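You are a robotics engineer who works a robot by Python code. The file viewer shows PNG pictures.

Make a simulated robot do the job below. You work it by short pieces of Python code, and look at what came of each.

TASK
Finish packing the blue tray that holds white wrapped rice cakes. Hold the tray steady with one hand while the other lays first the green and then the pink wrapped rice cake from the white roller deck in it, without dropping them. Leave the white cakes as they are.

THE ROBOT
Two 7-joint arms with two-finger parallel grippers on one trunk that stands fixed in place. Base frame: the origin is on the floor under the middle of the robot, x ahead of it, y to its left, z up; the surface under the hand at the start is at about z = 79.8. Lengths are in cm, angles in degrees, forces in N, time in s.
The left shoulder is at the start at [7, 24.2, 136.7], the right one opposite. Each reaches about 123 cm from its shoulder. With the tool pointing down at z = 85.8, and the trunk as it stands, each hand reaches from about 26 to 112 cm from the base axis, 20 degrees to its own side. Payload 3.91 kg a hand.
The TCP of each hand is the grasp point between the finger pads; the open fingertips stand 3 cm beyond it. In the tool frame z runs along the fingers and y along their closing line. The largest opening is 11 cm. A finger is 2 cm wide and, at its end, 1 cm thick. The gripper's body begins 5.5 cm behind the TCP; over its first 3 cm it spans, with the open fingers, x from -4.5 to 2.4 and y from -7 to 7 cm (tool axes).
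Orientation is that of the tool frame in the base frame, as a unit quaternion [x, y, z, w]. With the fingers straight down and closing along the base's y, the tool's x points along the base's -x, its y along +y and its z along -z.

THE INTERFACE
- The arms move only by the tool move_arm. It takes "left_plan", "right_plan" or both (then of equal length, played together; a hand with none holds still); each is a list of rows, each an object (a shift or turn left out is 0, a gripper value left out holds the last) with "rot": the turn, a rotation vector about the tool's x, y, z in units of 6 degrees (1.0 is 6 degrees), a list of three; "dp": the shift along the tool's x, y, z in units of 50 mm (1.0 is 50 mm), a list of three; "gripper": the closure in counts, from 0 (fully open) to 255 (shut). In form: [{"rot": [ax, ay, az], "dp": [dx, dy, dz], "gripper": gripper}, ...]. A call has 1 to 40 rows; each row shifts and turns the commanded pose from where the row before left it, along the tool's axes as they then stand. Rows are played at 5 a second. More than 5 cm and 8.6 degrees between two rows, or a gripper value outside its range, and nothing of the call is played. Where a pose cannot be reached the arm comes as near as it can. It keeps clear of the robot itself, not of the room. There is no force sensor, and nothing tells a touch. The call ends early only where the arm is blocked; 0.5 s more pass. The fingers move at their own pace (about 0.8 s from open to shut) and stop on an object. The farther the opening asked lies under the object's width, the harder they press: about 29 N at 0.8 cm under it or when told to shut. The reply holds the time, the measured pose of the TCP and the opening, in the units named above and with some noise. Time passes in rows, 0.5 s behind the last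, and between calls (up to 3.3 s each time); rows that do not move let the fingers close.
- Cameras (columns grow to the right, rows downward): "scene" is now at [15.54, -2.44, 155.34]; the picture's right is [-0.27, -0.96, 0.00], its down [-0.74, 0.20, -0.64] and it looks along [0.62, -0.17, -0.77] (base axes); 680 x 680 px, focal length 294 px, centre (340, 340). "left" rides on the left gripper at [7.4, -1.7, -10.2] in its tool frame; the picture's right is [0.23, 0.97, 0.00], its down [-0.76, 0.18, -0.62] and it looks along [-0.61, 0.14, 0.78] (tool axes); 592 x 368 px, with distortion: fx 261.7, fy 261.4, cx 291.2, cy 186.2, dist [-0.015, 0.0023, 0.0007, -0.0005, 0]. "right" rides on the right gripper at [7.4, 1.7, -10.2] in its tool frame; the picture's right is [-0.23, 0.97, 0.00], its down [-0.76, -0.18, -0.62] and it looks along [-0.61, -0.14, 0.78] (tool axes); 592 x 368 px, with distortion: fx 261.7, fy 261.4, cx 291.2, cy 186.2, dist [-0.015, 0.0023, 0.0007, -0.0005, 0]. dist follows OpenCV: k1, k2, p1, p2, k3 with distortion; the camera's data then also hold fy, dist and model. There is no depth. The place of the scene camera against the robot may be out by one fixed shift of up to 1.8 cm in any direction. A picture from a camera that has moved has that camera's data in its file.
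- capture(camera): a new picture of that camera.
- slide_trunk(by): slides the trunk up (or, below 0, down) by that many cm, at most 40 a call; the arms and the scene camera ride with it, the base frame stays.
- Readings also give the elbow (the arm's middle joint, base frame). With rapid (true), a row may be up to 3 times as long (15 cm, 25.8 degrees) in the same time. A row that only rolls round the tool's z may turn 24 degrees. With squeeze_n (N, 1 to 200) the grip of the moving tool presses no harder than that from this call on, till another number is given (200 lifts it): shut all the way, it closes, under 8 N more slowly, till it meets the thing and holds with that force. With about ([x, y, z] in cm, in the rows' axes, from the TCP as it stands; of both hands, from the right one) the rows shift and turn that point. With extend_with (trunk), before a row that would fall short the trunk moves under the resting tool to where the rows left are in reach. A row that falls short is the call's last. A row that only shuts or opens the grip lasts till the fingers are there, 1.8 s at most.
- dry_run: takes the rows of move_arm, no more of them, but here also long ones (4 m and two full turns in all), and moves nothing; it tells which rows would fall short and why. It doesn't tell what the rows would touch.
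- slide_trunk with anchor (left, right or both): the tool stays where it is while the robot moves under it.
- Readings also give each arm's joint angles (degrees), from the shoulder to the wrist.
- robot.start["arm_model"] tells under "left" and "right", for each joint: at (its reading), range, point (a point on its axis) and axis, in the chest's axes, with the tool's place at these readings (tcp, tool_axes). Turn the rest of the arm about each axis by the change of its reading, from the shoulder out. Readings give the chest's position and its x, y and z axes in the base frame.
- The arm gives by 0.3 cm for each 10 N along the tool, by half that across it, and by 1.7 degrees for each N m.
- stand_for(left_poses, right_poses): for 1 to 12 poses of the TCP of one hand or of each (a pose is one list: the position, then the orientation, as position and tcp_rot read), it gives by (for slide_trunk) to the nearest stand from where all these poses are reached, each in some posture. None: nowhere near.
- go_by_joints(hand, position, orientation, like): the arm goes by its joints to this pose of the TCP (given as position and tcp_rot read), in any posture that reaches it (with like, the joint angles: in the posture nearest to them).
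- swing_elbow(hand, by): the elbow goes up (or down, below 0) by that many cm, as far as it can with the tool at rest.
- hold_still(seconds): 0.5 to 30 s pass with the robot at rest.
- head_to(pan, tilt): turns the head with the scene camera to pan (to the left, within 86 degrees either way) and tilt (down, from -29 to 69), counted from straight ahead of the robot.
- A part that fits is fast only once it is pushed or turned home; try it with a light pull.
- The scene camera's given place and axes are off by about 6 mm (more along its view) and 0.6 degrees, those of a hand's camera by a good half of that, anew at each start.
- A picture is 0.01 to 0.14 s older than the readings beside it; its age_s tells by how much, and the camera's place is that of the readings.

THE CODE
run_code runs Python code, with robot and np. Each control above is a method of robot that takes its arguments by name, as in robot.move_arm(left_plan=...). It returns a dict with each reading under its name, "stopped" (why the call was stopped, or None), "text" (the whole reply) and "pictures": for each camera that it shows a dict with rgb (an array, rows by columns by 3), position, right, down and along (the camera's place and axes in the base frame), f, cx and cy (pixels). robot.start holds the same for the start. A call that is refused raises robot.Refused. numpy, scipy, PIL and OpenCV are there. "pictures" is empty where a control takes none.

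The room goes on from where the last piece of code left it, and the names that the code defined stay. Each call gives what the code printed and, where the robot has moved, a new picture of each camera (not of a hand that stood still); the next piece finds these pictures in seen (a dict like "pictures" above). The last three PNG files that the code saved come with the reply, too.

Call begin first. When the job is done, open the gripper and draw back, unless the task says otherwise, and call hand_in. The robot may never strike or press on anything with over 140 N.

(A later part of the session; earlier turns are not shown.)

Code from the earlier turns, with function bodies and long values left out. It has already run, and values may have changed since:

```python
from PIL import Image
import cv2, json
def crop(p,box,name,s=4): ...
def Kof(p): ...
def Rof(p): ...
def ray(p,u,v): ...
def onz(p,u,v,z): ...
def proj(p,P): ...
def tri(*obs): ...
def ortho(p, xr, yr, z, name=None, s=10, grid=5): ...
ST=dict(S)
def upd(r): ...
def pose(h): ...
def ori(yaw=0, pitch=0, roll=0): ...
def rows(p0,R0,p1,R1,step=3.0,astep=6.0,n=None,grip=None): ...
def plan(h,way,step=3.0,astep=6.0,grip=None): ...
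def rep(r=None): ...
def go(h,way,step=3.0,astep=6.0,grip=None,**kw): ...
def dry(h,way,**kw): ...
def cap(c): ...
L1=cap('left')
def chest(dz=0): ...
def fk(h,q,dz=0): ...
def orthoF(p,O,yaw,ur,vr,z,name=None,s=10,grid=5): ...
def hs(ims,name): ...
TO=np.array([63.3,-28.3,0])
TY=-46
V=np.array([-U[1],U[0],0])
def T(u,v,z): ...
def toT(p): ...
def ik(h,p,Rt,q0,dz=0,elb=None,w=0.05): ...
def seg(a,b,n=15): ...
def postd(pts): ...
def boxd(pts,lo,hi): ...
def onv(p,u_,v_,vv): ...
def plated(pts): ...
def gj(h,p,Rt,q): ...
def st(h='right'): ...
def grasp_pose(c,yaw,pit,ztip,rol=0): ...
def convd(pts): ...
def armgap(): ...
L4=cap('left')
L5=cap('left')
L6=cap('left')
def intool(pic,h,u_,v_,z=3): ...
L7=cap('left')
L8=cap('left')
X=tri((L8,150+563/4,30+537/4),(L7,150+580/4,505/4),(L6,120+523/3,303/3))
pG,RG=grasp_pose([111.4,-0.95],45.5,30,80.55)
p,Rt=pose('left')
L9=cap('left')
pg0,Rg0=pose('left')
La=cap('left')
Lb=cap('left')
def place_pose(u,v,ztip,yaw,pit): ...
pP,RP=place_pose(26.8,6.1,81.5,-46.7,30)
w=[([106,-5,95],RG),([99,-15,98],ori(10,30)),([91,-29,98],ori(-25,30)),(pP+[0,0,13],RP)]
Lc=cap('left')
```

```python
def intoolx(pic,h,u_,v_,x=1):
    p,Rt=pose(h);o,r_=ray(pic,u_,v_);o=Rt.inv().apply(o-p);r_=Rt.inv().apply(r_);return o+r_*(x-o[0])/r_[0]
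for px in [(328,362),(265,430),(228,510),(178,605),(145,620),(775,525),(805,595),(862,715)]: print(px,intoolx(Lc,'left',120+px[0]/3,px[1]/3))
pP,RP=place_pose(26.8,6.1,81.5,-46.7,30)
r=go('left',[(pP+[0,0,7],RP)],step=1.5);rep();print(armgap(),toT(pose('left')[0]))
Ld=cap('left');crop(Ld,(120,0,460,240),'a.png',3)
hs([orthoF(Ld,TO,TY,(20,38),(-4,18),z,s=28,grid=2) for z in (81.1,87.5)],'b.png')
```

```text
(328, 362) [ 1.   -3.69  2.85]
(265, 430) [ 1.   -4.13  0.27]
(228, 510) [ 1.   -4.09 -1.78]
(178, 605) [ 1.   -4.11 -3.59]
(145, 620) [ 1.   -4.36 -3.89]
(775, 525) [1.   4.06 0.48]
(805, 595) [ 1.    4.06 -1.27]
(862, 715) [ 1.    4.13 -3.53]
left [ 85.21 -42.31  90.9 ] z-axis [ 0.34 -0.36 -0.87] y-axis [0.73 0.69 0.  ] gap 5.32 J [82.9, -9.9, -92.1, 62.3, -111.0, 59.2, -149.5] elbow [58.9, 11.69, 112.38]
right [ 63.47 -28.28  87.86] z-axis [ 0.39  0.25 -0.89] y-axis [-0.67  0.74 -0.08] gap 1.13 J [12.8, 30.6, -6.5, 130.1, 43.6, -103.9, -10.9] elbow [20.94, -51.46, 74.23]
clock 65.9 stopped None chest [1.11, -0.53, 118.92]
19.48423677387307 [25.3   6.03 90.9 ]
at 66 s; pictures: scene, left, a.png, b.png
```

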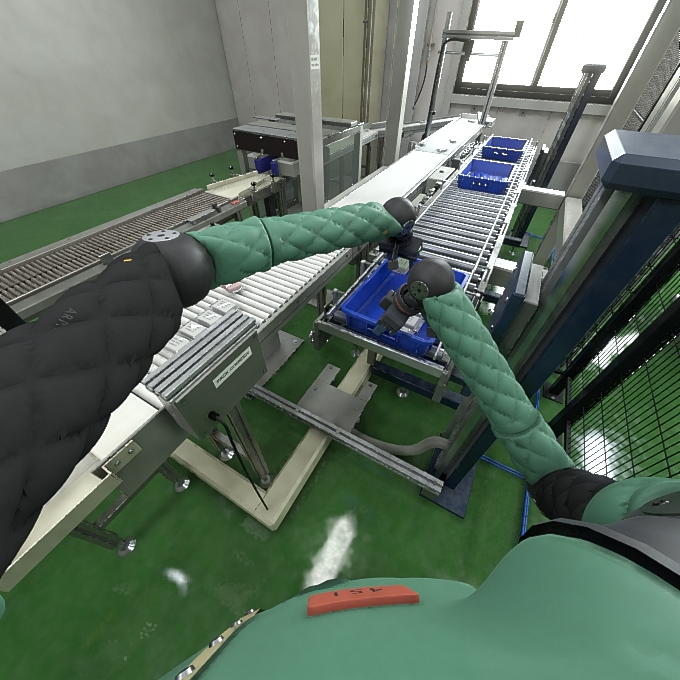

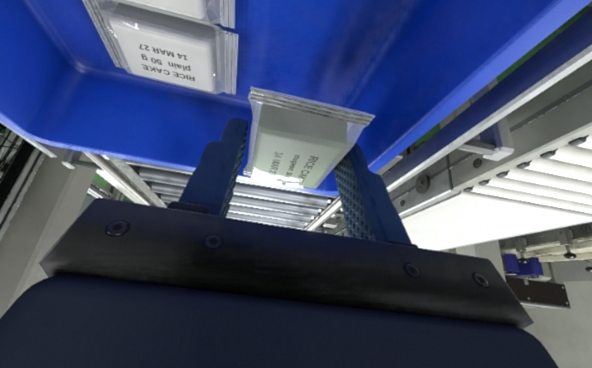

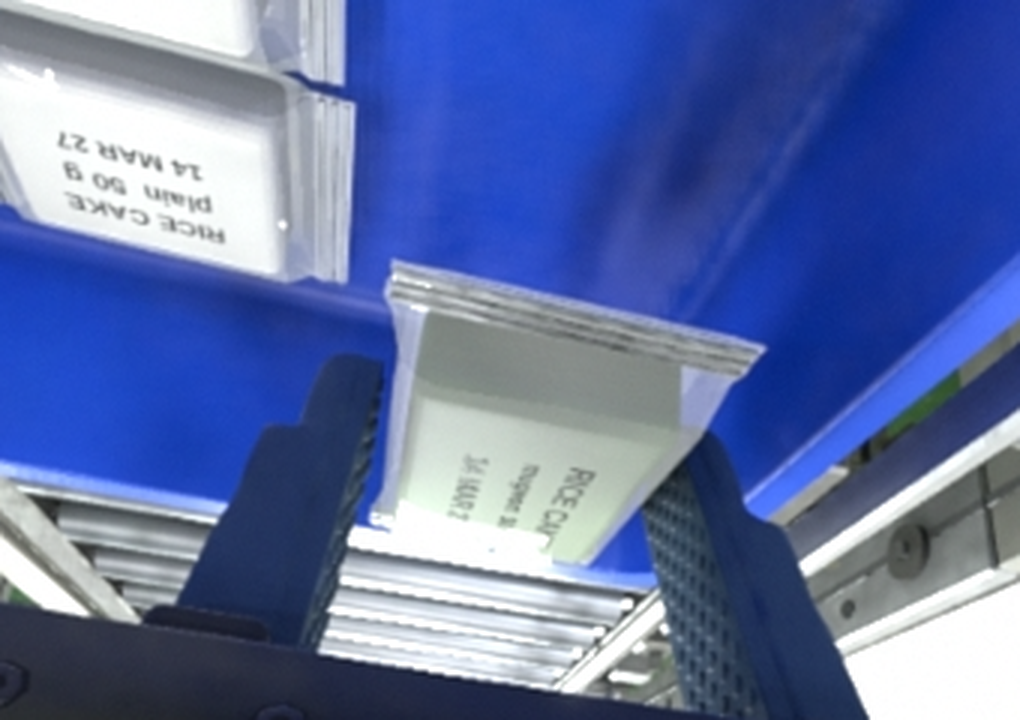

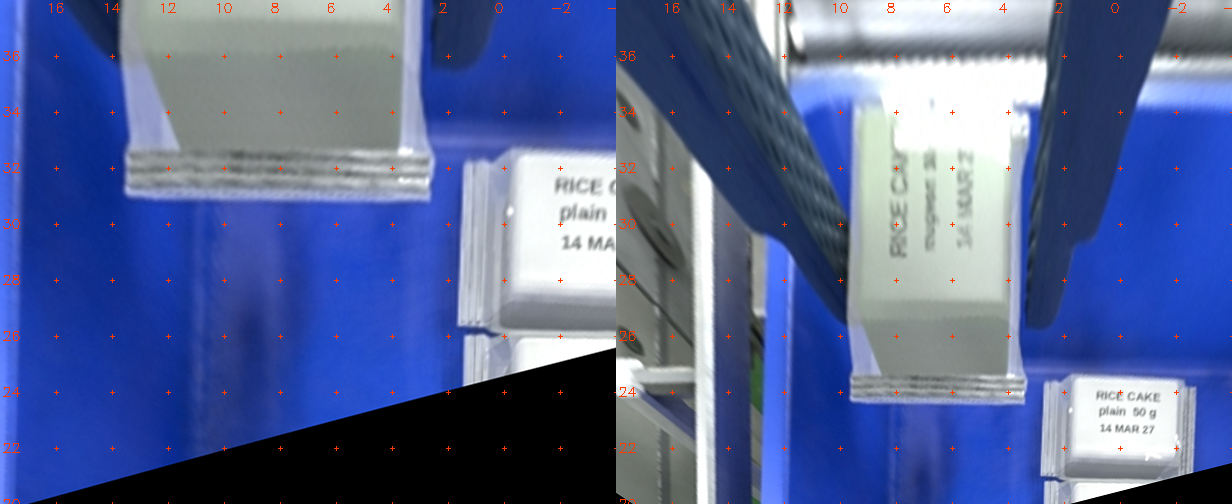

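```python
X=tri((Ld,120+138/3,190/3),(L5,100+433/3,312/3),(L4,60+95/3,233/3));print(toT(X[0]),X[1])
pP,RP=place_pose(26.8,6.2,81.5,-46.7,30)
r=go('left',[(pP+[0,0,1.2],RP)],step=1.0);rep();print(armgap(),toT(pose('left')[0]))
Le=cap('left');crop(Le,(120,0,520,260),'a.png',3)
Re=cap('right');crop(Re,(0,100,300,300),'b.png',3)
```

```text
[28.26 -2.65 82.99] [0.08, 0.07, 0.11]
left [ 85.48 -42.17  85.3 ] z-axis [ 0.35 -0.37 -0.86] y-axis [0.73 0.69 0.  ] gap 5.32 J [79.8, -10.2, -94.4, 60.5, -113.1, 55.5, -149.4] elbow [58.65, 11.09, 109.44]
right [ 63.47 -28.28  87.86] z-axis [ 0.39  0.25 -0.89] y-axis [-0.67  0.74 -0.08] gap 1.13 J [12.8, 30.6, -6.5, 130.1, 43.6, -103.9, -10.9] elbow [20.94, -51.46, 74.23]
clock 67.5 stopped None chest [1.11, -0.53, 118.92]
17.182140039818737 [25.38  6.32 85.3 ]
at 68 s; pictures: scene, left, a.png, b.png
```

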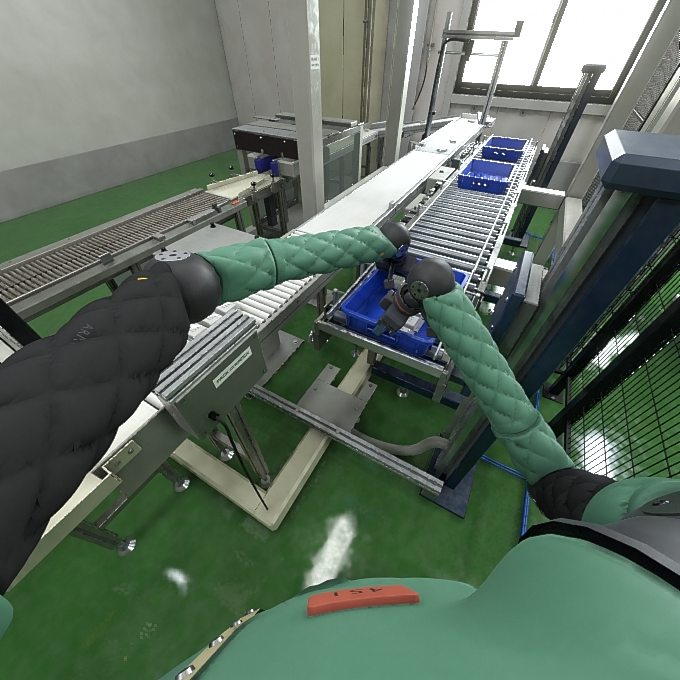

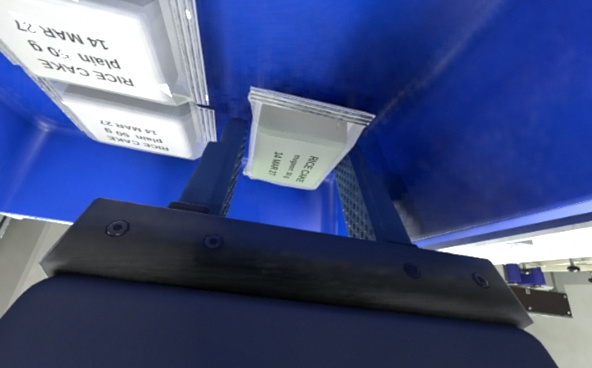

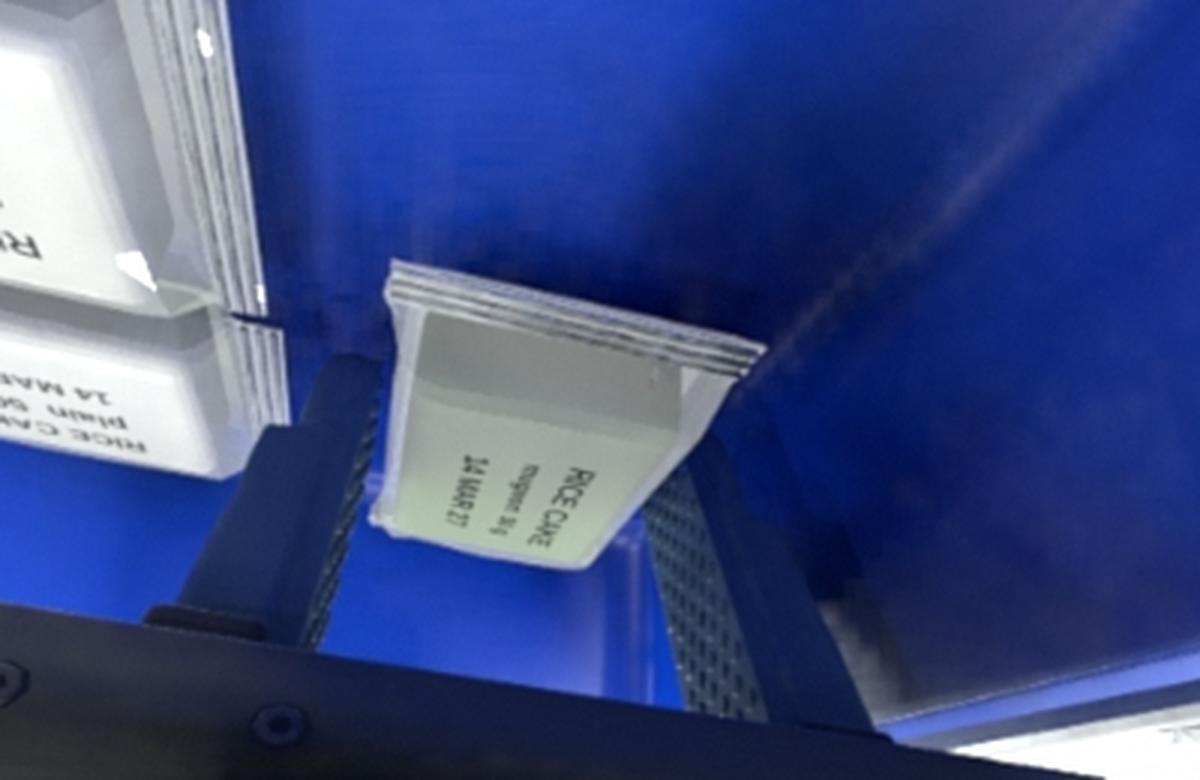

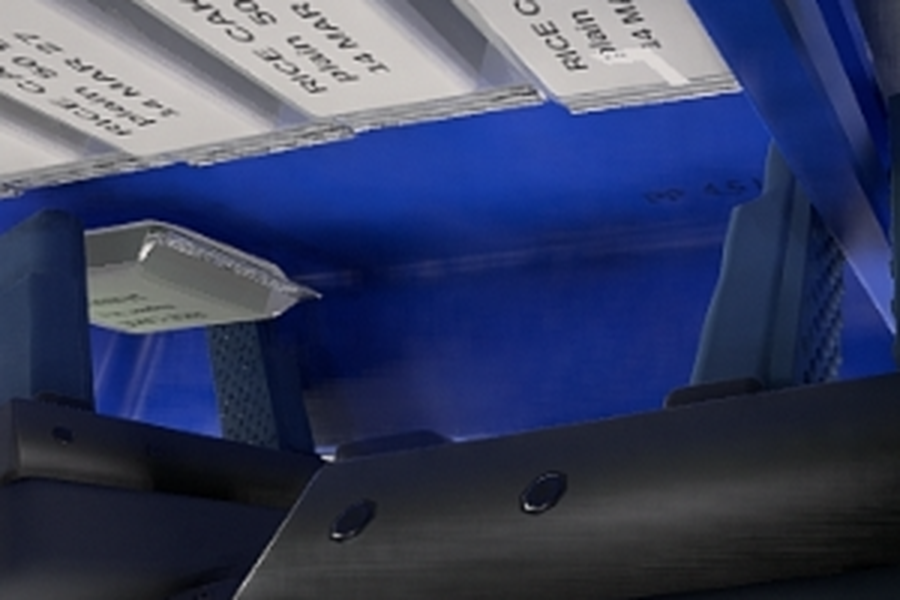

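```python
def nudge(h,d,n=1,**kw):
    p,Rt=pose(h);row={'dp':(Rt.inv().apply(np.array(d,float))/5/n).tolist()}
    return upd(robot.move_arm(**{h+'_plan':[row]*n},**kw))
def shift(a,b,box):
    A=cv2.cvtColor(a['rgb'],cv2.COLOR_RGB2GRAY).astype('f4');B=cv2.cvtColor(b['rgb'],cv2.COLOR_RGB2GRAY).astype('f4')
    x0,y0,x1,y1=box;t=A[y0:y1,x0:x1];s=B[y0-8:y1+8,x0-8:x1+8]
    t=cv2.resize(t,None,fx=4,fy=4,interpolation=cv2.INTER_CUBIC);s=cv2.resize(s,None,fx=4,fy=4,interpolation=cv2.INTER_CUBIC)
    m=cv2.matchTemplate(s,t,cv2.TM_CCOEFF_NORMED);_,c,_,l=cv2.minMaxLoc(m);return l[0]/4-8,l[1]/4-8,round(c,2)
ims=[]
for d in (-0.5,-0.35,-0.25):
    r=nudge('left',np.array([0,0,d])-0.04*V,2);Lf=cap('left');print(toT(pose('left')[0]),pose('left')[1].apply([0,0,1]),shift(Le,Lf,(262,95,350,122)),shift(Le,Lf,(268,148,322,184)),r['stopped'])
Rf=cap('right');crop(Rf,(0,100,300,300),'b.png',3);crop(Lf,(120,0,520,260),'a.png',3)
```

```text
[25.25  6.13 84.82] [ 0.35 -0.37 -0.86] (0.0, 0.0, 1.0) (0.0, 0.0, 1.0) None
[25.4   6.22 84.47] [ 0.35 -0.37 -0.86] (0.0, 0.0, 0.99) (0.0, 0.0, 0.99) None
[25.45  6.22 84.45] [ 0.34 -0.37 -0.86] (-0.75, 0.0, 0.99) (0.0, 0.0, 0.99) None
at 70 s; pictures: scene, left, b.png, a.png
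```

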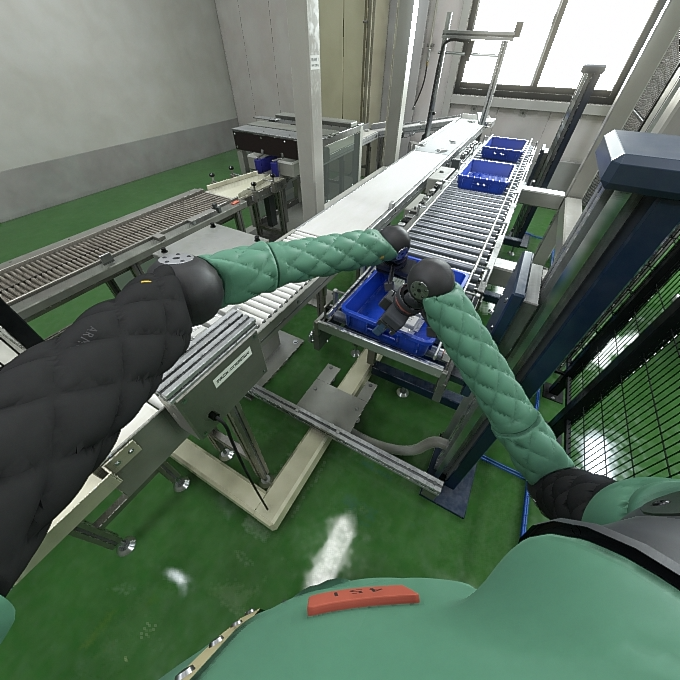

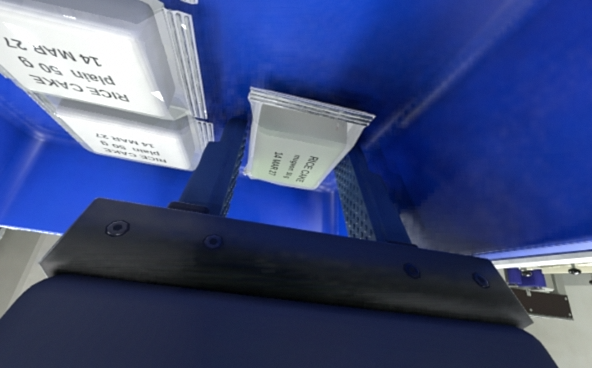

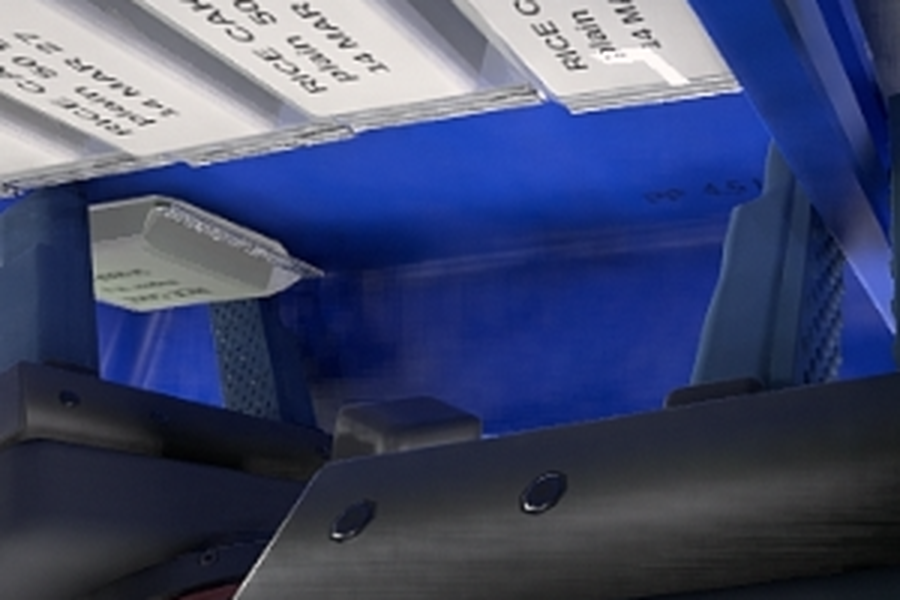

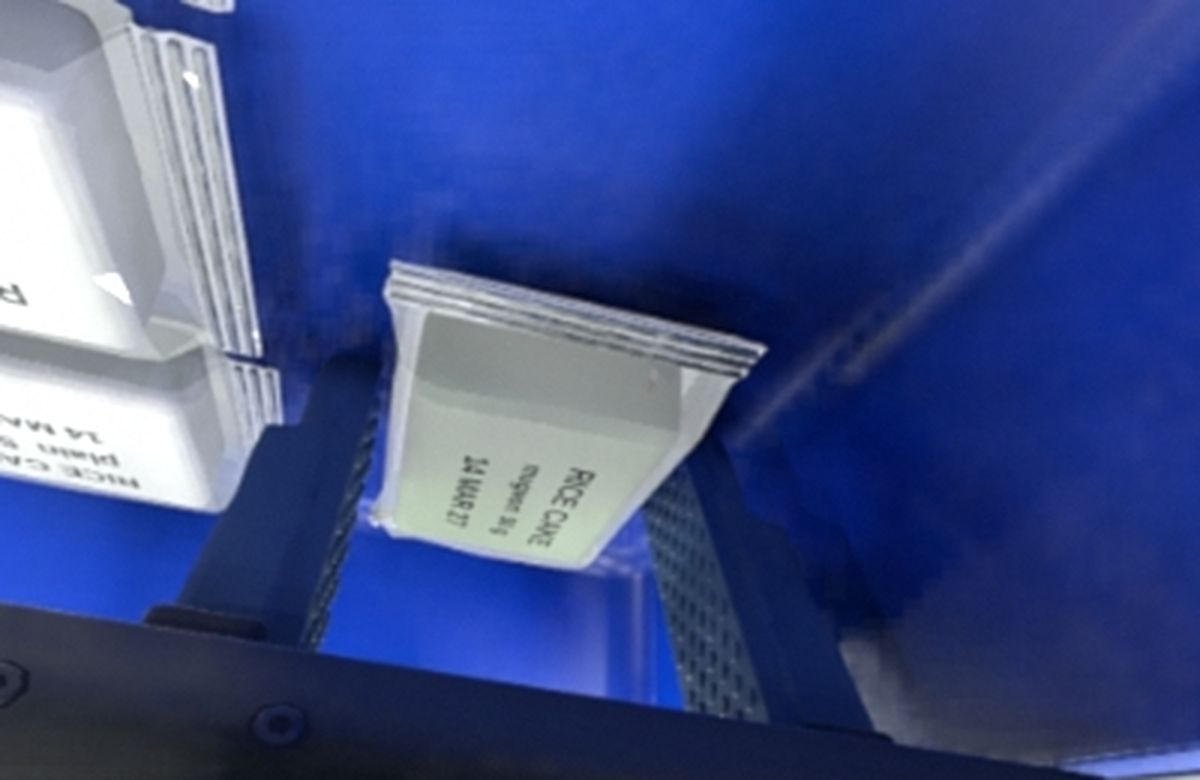

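```python
r=nudge('left',[0,0,-0.2],2);Lg=cap('left');Rg=cap('right')
print(toT(pose('left')[0]),pose('left')[1].apply([0,0,1]),'cake',shift(Lf,Lg,(262,95,350,122)),shift(Lf,Lg,(268,148,322,184)),'white',shift(Lf,Lg,(20,60,140,110)),'green in right cam',shift(Rf,Rg,(32,160,105,205)),r['stopped'])
```

```text
[25.43  6.21 84.44] [ 0.35 -0.37 -0.86] cake (-1.25, 0.0, 0.99) (0.0, 0.0, 0.99) white (0.5, 0.5, 0.99) green in right cam (0.0, 0.0, 1.0) None
at 71 s; pictures: scene
```

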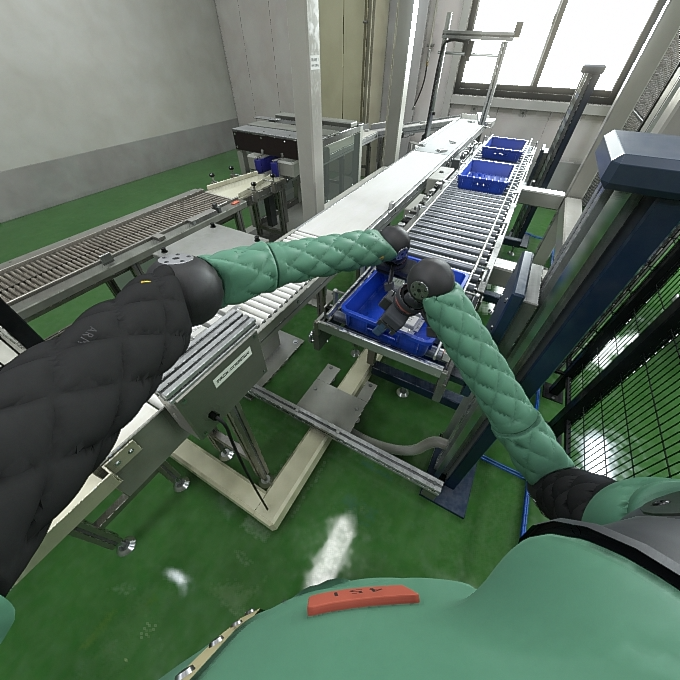

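```python
im=Lg['rgb'].astype('f4');g=(255*(im/255)**0.6).astype('u1')
Image.fromarray(g).crop((380,190,592,330)).resize((1272,840),Image.LANCZOS).save('a.png')
g=(255*(Rg['rgb']/255.)**0.6).astype('u1')
Image.fromarray(g).crop((0,130,180,270)).resize((1260,980),Image.LANCZOS).save('b.png')
print(toT(tri((Lf,120+391/3,262/3),(Rf,160/3,100+207/3))[0]),toT(tri((Lf,120+766/3,350/3),(Rf,325/3,100+273/3))[0]))
print('white crimp',toT(tri((Lf,120+215/3,42/3),(L5,100+586/3,107/3),(L4,60+173/3,13/3))[0]),toT(tri((Lf,120+278/3,368/3),(Ld,120+354/3,102/3),(L5,100+556/3,265/3),(L4,60+213/3,187/3))[0]))
p,Rt=pose('left');print('corner',toT(p+Rt.apply([2.4,5.3,-5.5])))
```

```text
[22.28  3.6  82.31] [22.34  9.08 82.2 ]
white crimp [19.81  1.69 82.01] [25.64  1.86 82.04]
corner [20.63 11.57 87.95]
at 71 s; pictures: a.png, b.png
```

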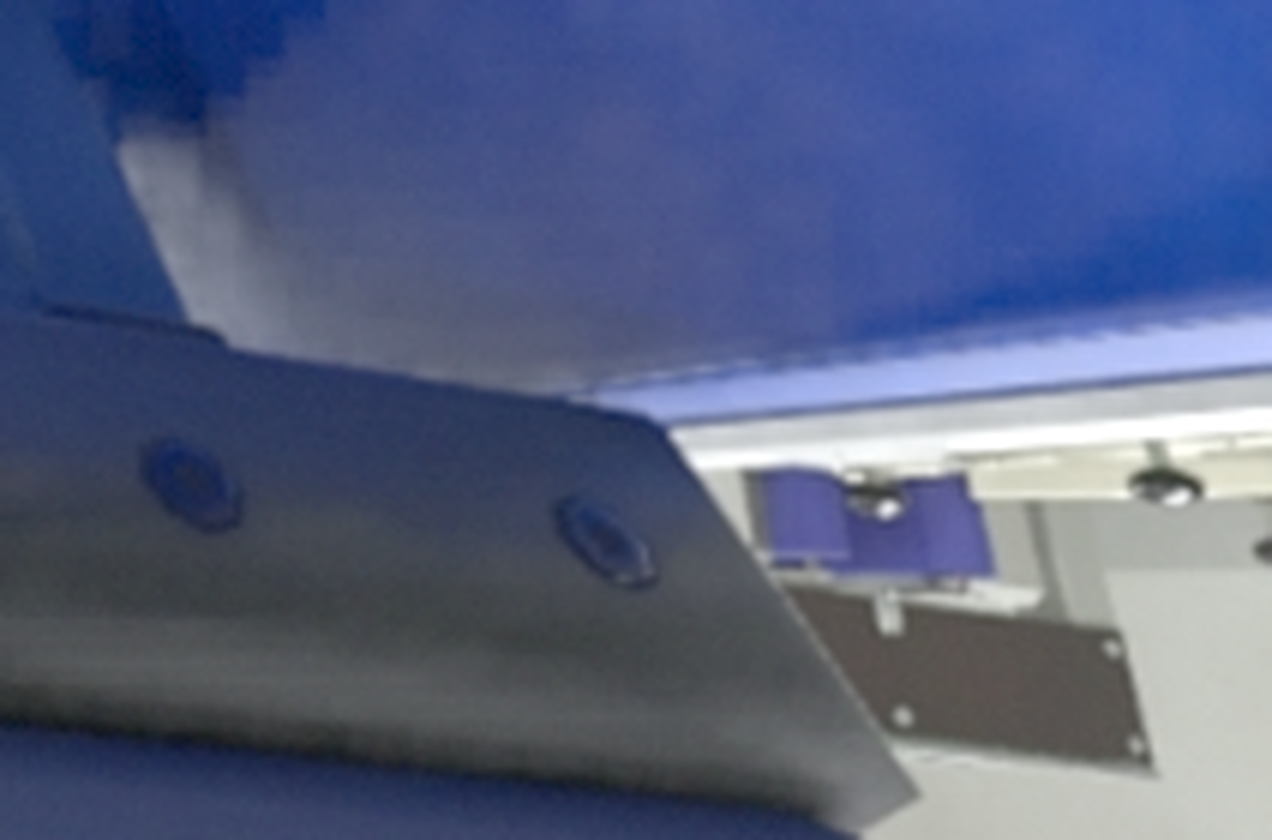

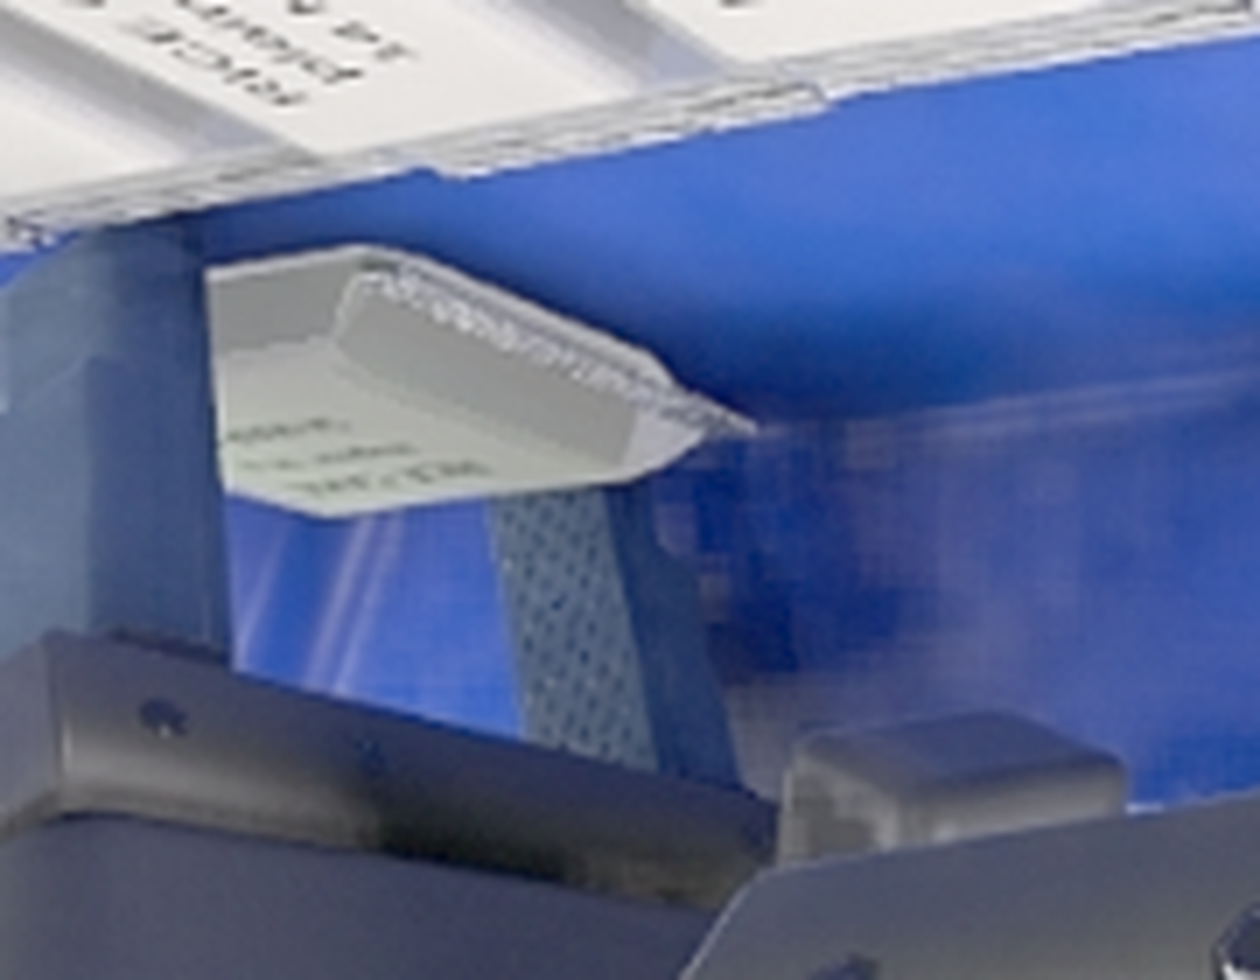

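```python
def tip(h='left'):
    p,Rt=pose(h);return toT(p+3*Rt.apply([0,0,1]))
print('tip at touch',tip())
r=nudge('left',[0,0,0.75],2);print(tip())
p,Rt=pose('left')
r=upd(robot.move_arm(left_plan=[{'dp':(Rt.inv().apply(-0.25*V)/10).tolist(),'rot':[0,-1/6,0]}]*2,about=[0,0,3]));print(tip(),pose('left')[1].apply([0,0,1]))
prev=cap('right')
for d in (-0.25,-0.2,-0.2):
    r=nudge('left',[0,0,d],2);cur=cap('right');Lh=cap('left');print(tip(),'green in right cam',shift(prev,cur,(32,160,105,205)),'in hand',shift(Lf,Lh,(268,148,322,184)));prev=cur
g=(255*(Lh['rgb']/255.)**0.6).astype('u1')
Image.fromarray(g).crop((150,40,592,330)).resize((1326,870),Image.LANCZOS).save('a.png')
```

```text
tip at touch [26.96  6.19 81.86]
[26.72  6.01 82.26]
[26.8   5.77 82.27] [ 0.37 -0.39 -0.84]
[26.86  5.88 81.97] green in right cam (1.5, -2.25, 0.98) in hand (0.0, 0.0, 0.98)
[26.86  5.88 81.91] green in right cam (-0.25, -0.25, 0.98) in hand (0.0, 0.25, 0.95)
[26.89  5.85 81.92] green in right cam (0.25, 0.0, 0.99) in hand (0.0, 0.25, 0.91)
at 74 s; pictures: scene, a.png
```

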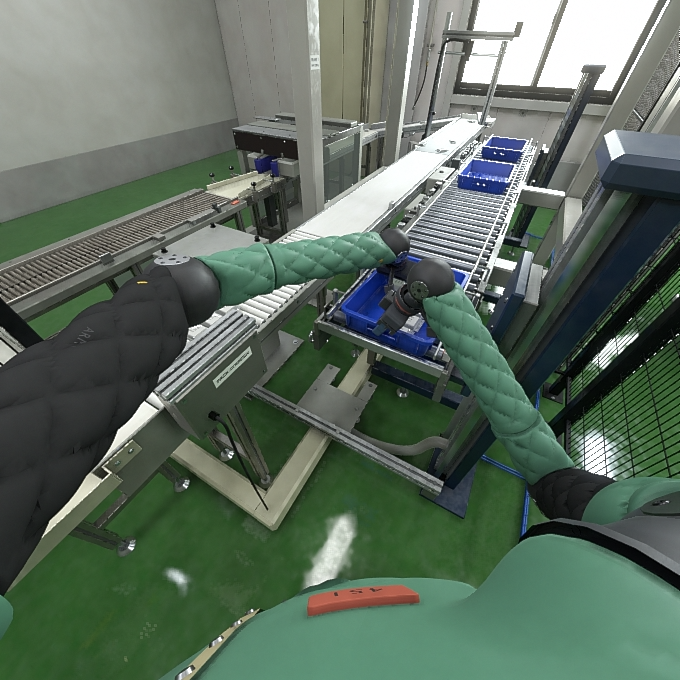

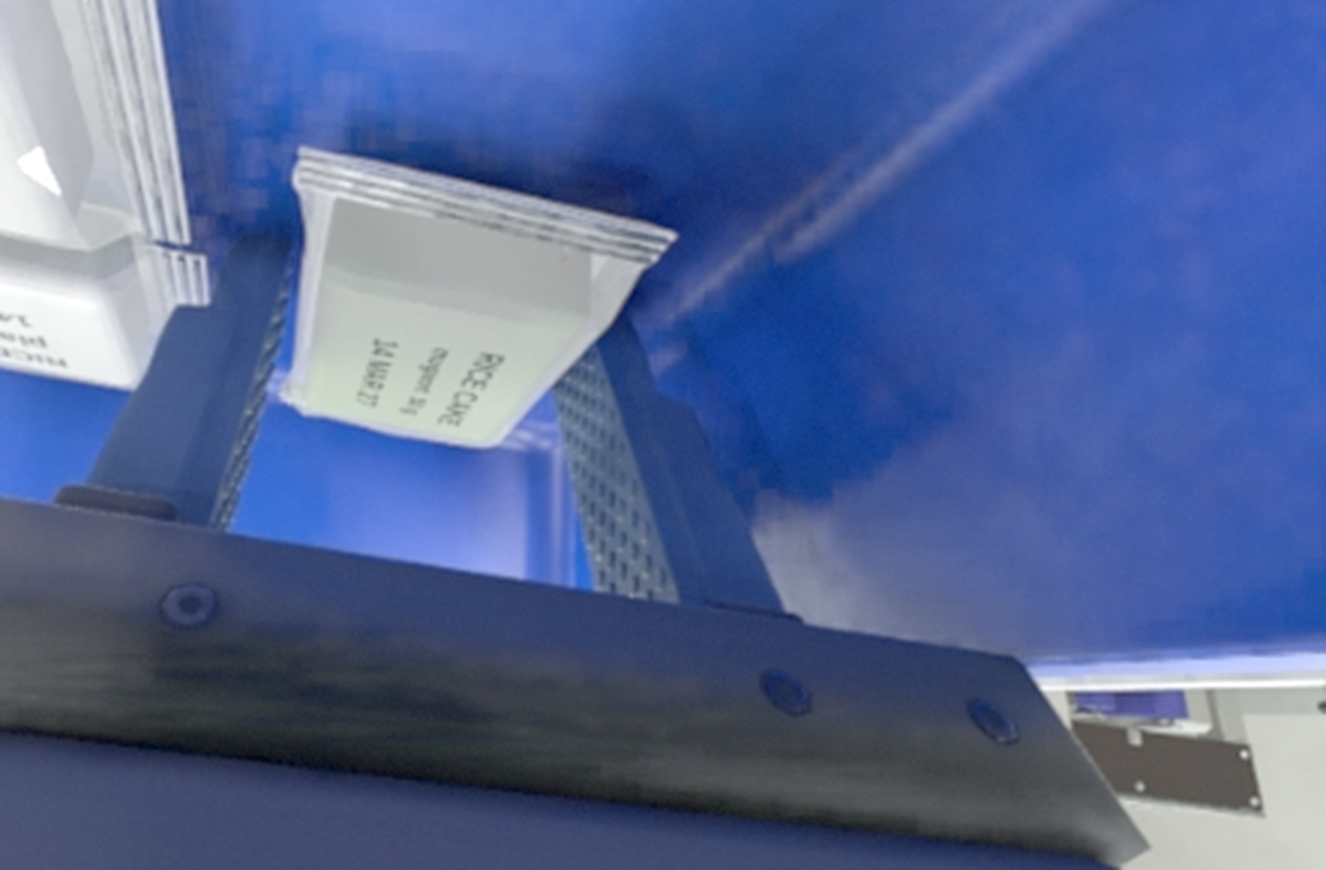

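```python
r=nudge('left',[0,0,0.5],2);print(tip())
p,Rt=pose('left')
r=upd(robot.move_arm(left_plan=[{'dp':(Rt.inv().apply(0.1*V)/10).tolist(),'rot':[0,1/6,0]}]*2,about=[0,0,3]));print(tip(),pose('left')[1].apply([0,0,1]))
r=nudge('left',[0,0,81.78-tip()[2]],2);print(tip())
Ra=cap('right')
r=upd(robot.move_arm(left_plan=[{'gripper':118},{'gripper':118},{'gripper':118}]));print(tip(),ST['left_finger_gap'])
Rb=cap('right');print('green moved',shift(Ra,Rb,(40,163,105,205)))
Li=cap('left');g=(255*(Li['rgb']/255.)**0.6).astype('u1')
Image.fromarray(g).crop((150,40,592,330)).resize((1326,870),Image.LANCZOS).save('a.png')
```

```text
[26.86  5.74 82.13]
[26.7   6.03 82.07] [ 0.34 -0.37 -0.86]
[26.82  5.95 81.92]
[26.83  5.98 81.88] 5.91
green moved (0.75, -1.0, 0.93)
at 77 s; pictures: scene, left, a.png
```

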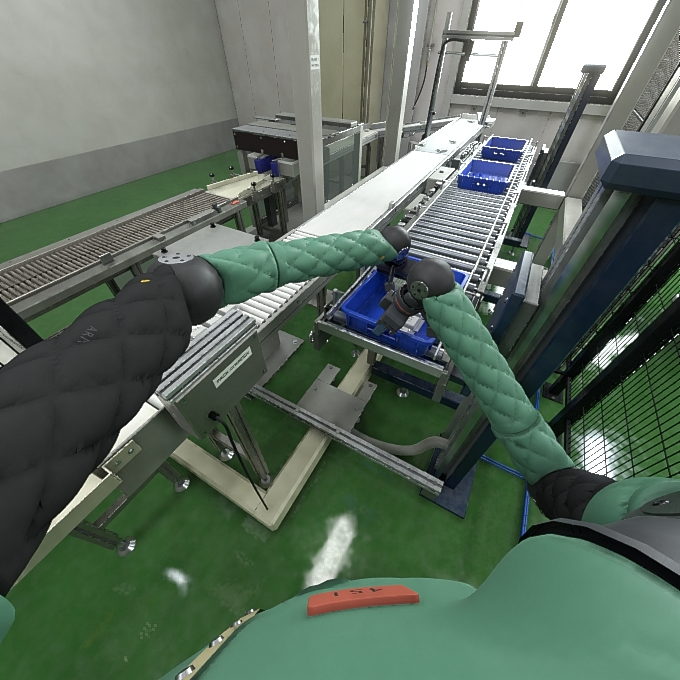

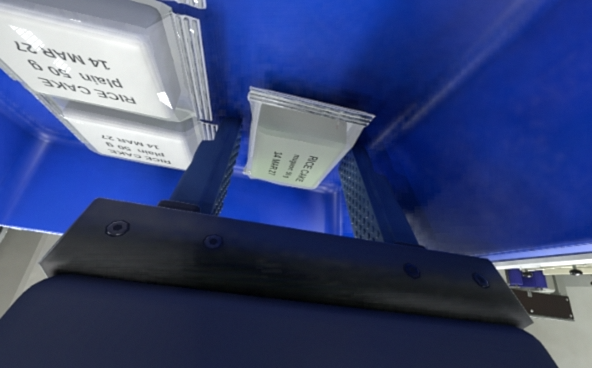

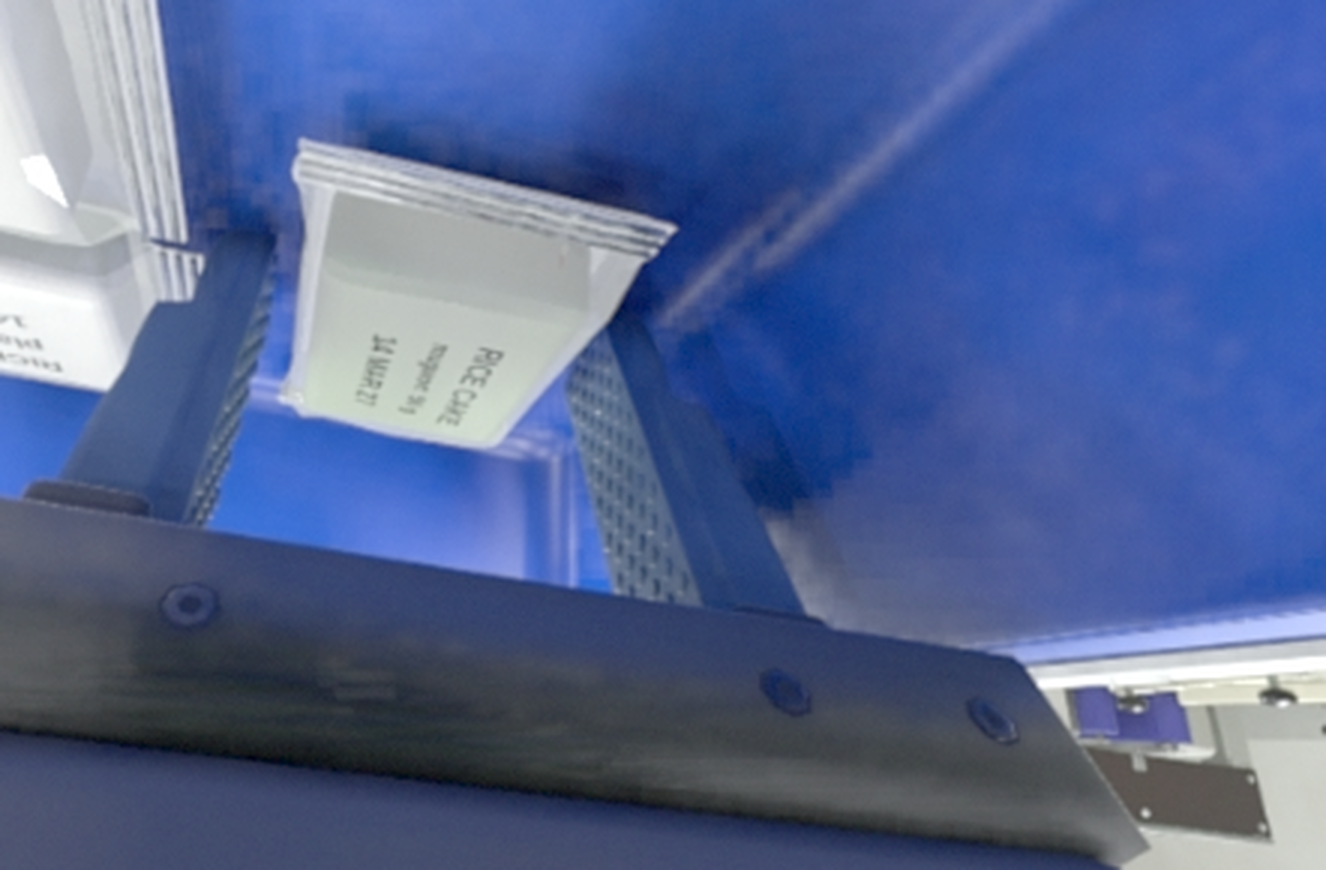

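```python
r=nudge('left',[0,0,3],5);Rc=cap('right');print('green moved',shift(Rb,Rc,(40,163,105,205)))
r=go('left',[(T(24,6.5,97),ori(-46.7,24)),(T(19,8,101),ori(-46,8))],step=2.5);rep();print(armgap())
Lj=cap('left');hs([orthoF(p,TO,TY,(12,38),(-10,16),82.9,s=22,grid=2) for p in (L5,Lj)],'a.png')
```

```text
green moved (0.0, 0.0, 0.98)
left [ 82.17 -36.47 101.08] z-axis [ 0.1  -0.1  -0.99] y-axis [0.72 0.69 0.  ] gap 5.95 J [90.8, -9.1, -88.5, 62.3, -93.8, 83.9, -154.7] elbow [59.66, 11.85, 119.39]
right [ 63.46 -28.28  87.85] z-axis [ 0.39  0.25 -0.89] y-axis [-0.67  0.74 -0.08] gap 1.13 J [13.1, 30.6, -6.5, 130.2, 43.8, -104.3, -10.7] elbow [21.09, -51.58, 73.75]
clock 80.7 stopped None chest [1.16, -0.5, 118.66]
23.422528088856637
at 81 s; pictures: scene, left, a.png
```

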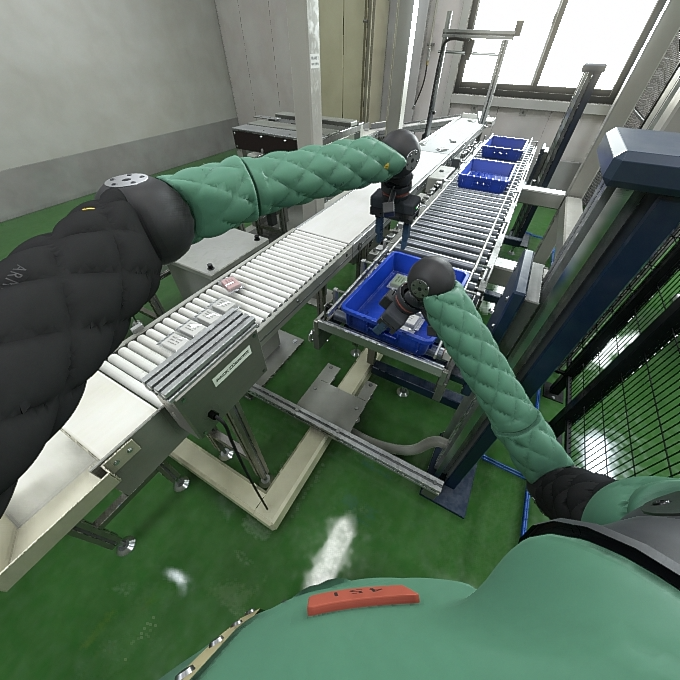

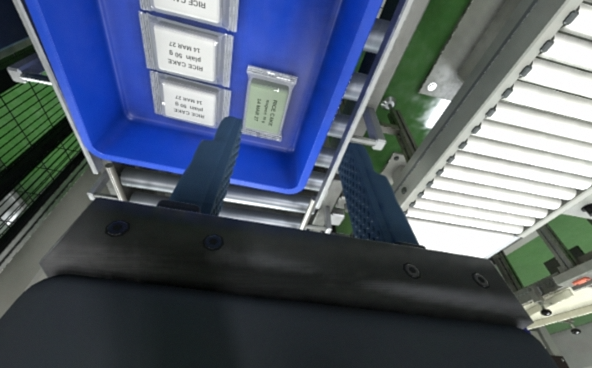

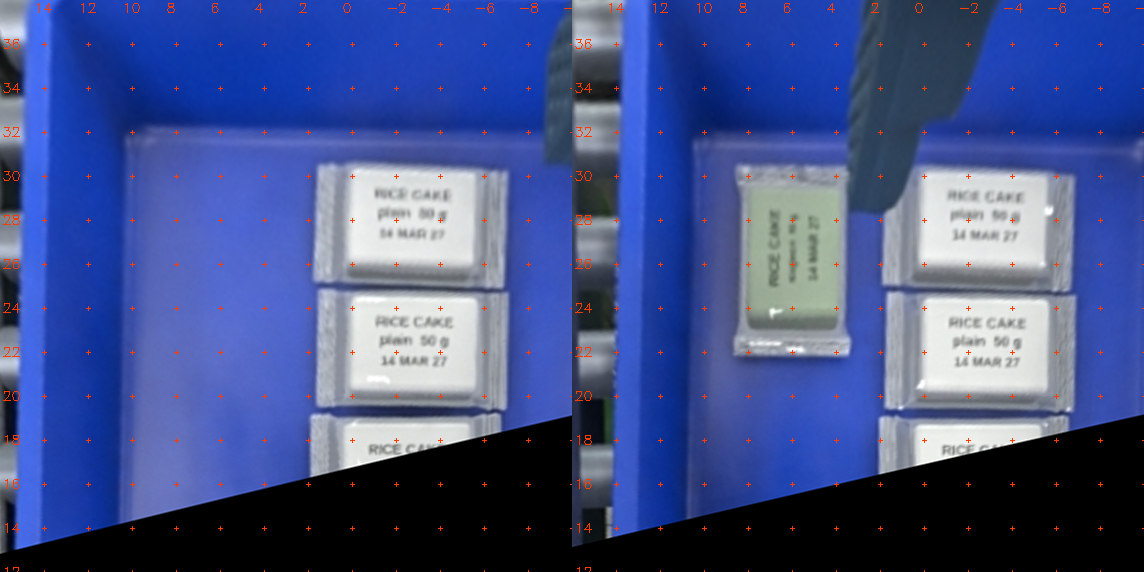

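```python
pK,RK=grasp_pose([100.55,8.7],24,-8,80.3)
pP2,RP2=place_pose(17.0,6.4,81.7,-46.7,-8)
w=[([90,-22,101],ori(-30,3)),([96,-3,99],ori(5,-4)),(pK+[0,0,8],RK)]
dry('left',w+[(pK,RK),(pK+[0,0,14],RK),([92,-20,98],ori(-20,-8)),(pP2+[0,0,13],RP2),(pP2,RP2)],step=5,astep=8.5)
r=go('left',w,grip=80);rep()
Lk=cap('left');crop(Lk,(150,0,450,240),'a.png',4)
def opic(p,z,O,yaw): return orthoF(p,O,yaw,(-8,8),(-7,7),z,s=36,grid=2)
hs([opic(p,81.7,[100.55,8.7],24) for p in (L1,L6,Lk)],'b.png')
```

```text
every row is in reach
left [101.18   8.9   91.54] z-axis [-0.13 -0.06 -0.99] y-axis [-0.41  0.91 -0.  ] gap 7.56 J [85.2, 16.6, -88.9, 52.1, -86.8, 90.5, -120.4] elbow [59.86, 35.93, 114.29]
right [ 63.45 -28.28  87.85] z-axis [ 0.39  0.25 -0.89] y-axis [-0.67  0.74 -0.08] gap 1.13 J [12.8, 30.8, -6.0, 130.2, 44.1, -104.0, -10.9] elbow [20.95, -51.72, 73.94]
clock 84.8 stopped None chest [1.16, -0.17, 118.59]
at 85 s; pictures: scene, left, a.png, b.png
```

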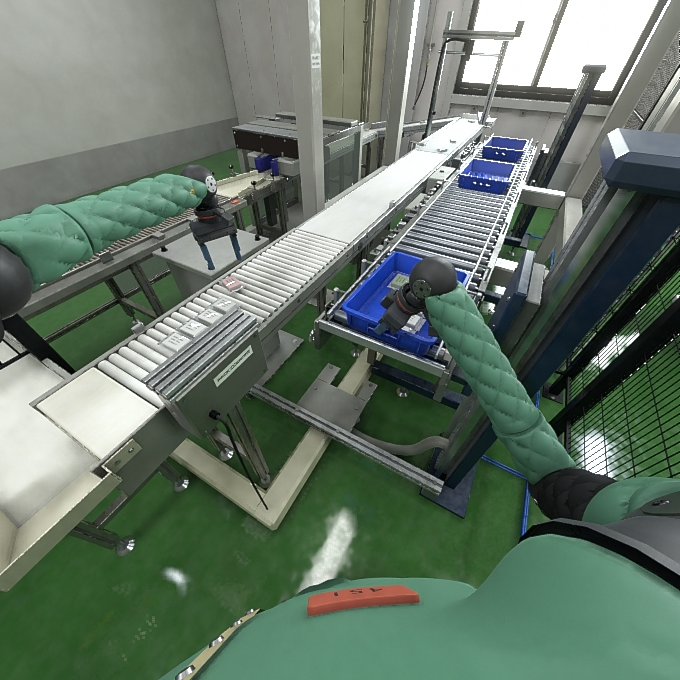

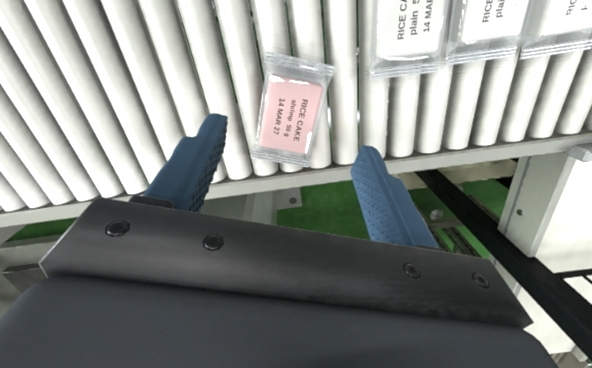

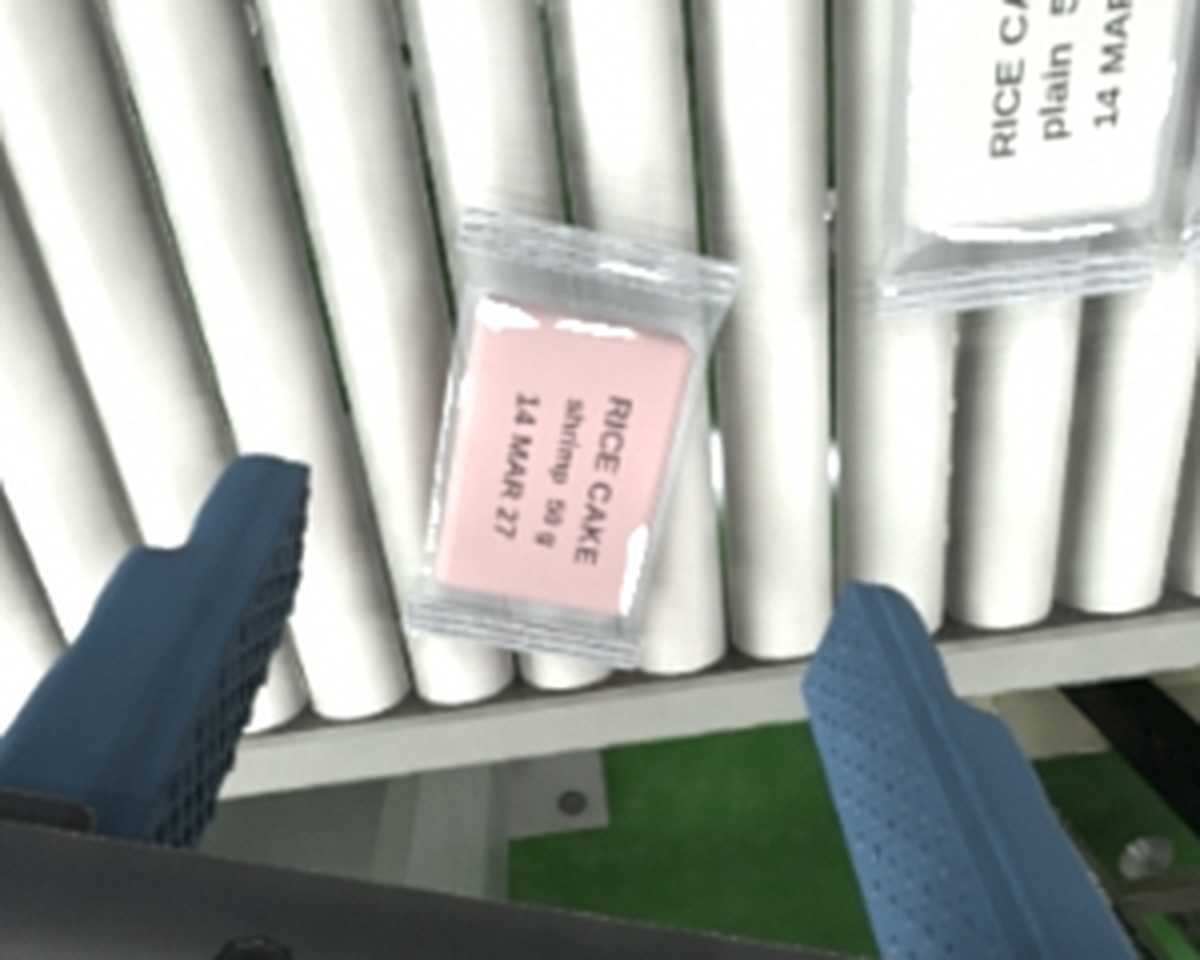

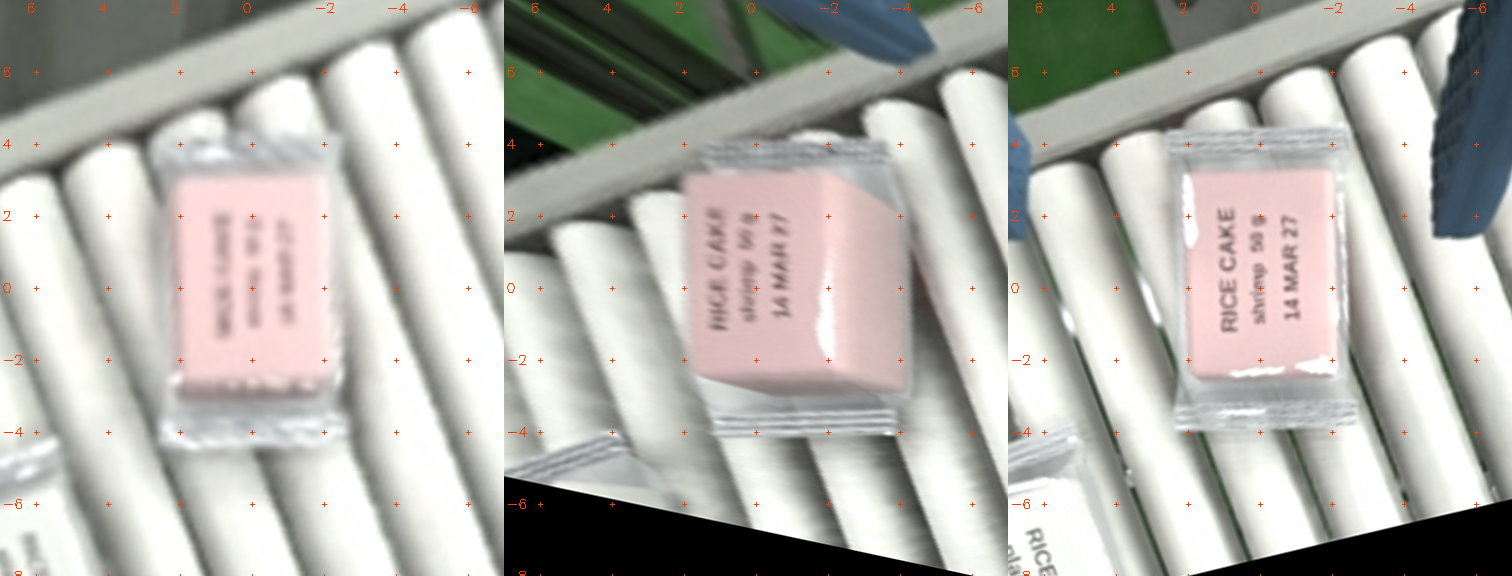

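```python
pK,RK=grasp_pose([100.9,8.86],25,-8,80.3)
r=go('left',[(pK+[0,0,2.5],RK)],step=1.5,grip=85)
r=go('left',[(pK,RK)],step=0.7);rep()
p,Rt=pose('left');print('tip',p+3*Rt.apply([0,0,1]))
Ll=cap('left');crop(Ll,(150,30,450,240),'a.png',4)
```

```text
left [101.15   9.    83.26] z-axis [-0.12 -0.06 -0.99] y-axis [-0.42  0.91  0.  ] gap 7.44 J [80.9, 15.2, -90.1, 48.8, -88.7, 86.0, -121.7] elbow [59.59, 34.88, 110.08]
right [ 63.45 -28.28  87.85] z-axis [ 0.39  0.25 -0.89] y-axis [-0.67  0.74 -0.08] gap 1.13 J [12.8, 30.8, -6.1, 130.2, 44.1, -104.0, -10.9] elbow [21.13, -51.73, 74.02]
clock 88.6 stopped None chest [1.13, -0.21, 118.58]
tip [100.78   8.83  80.29]
at 89 s; pictures: scene, left, a.png
```

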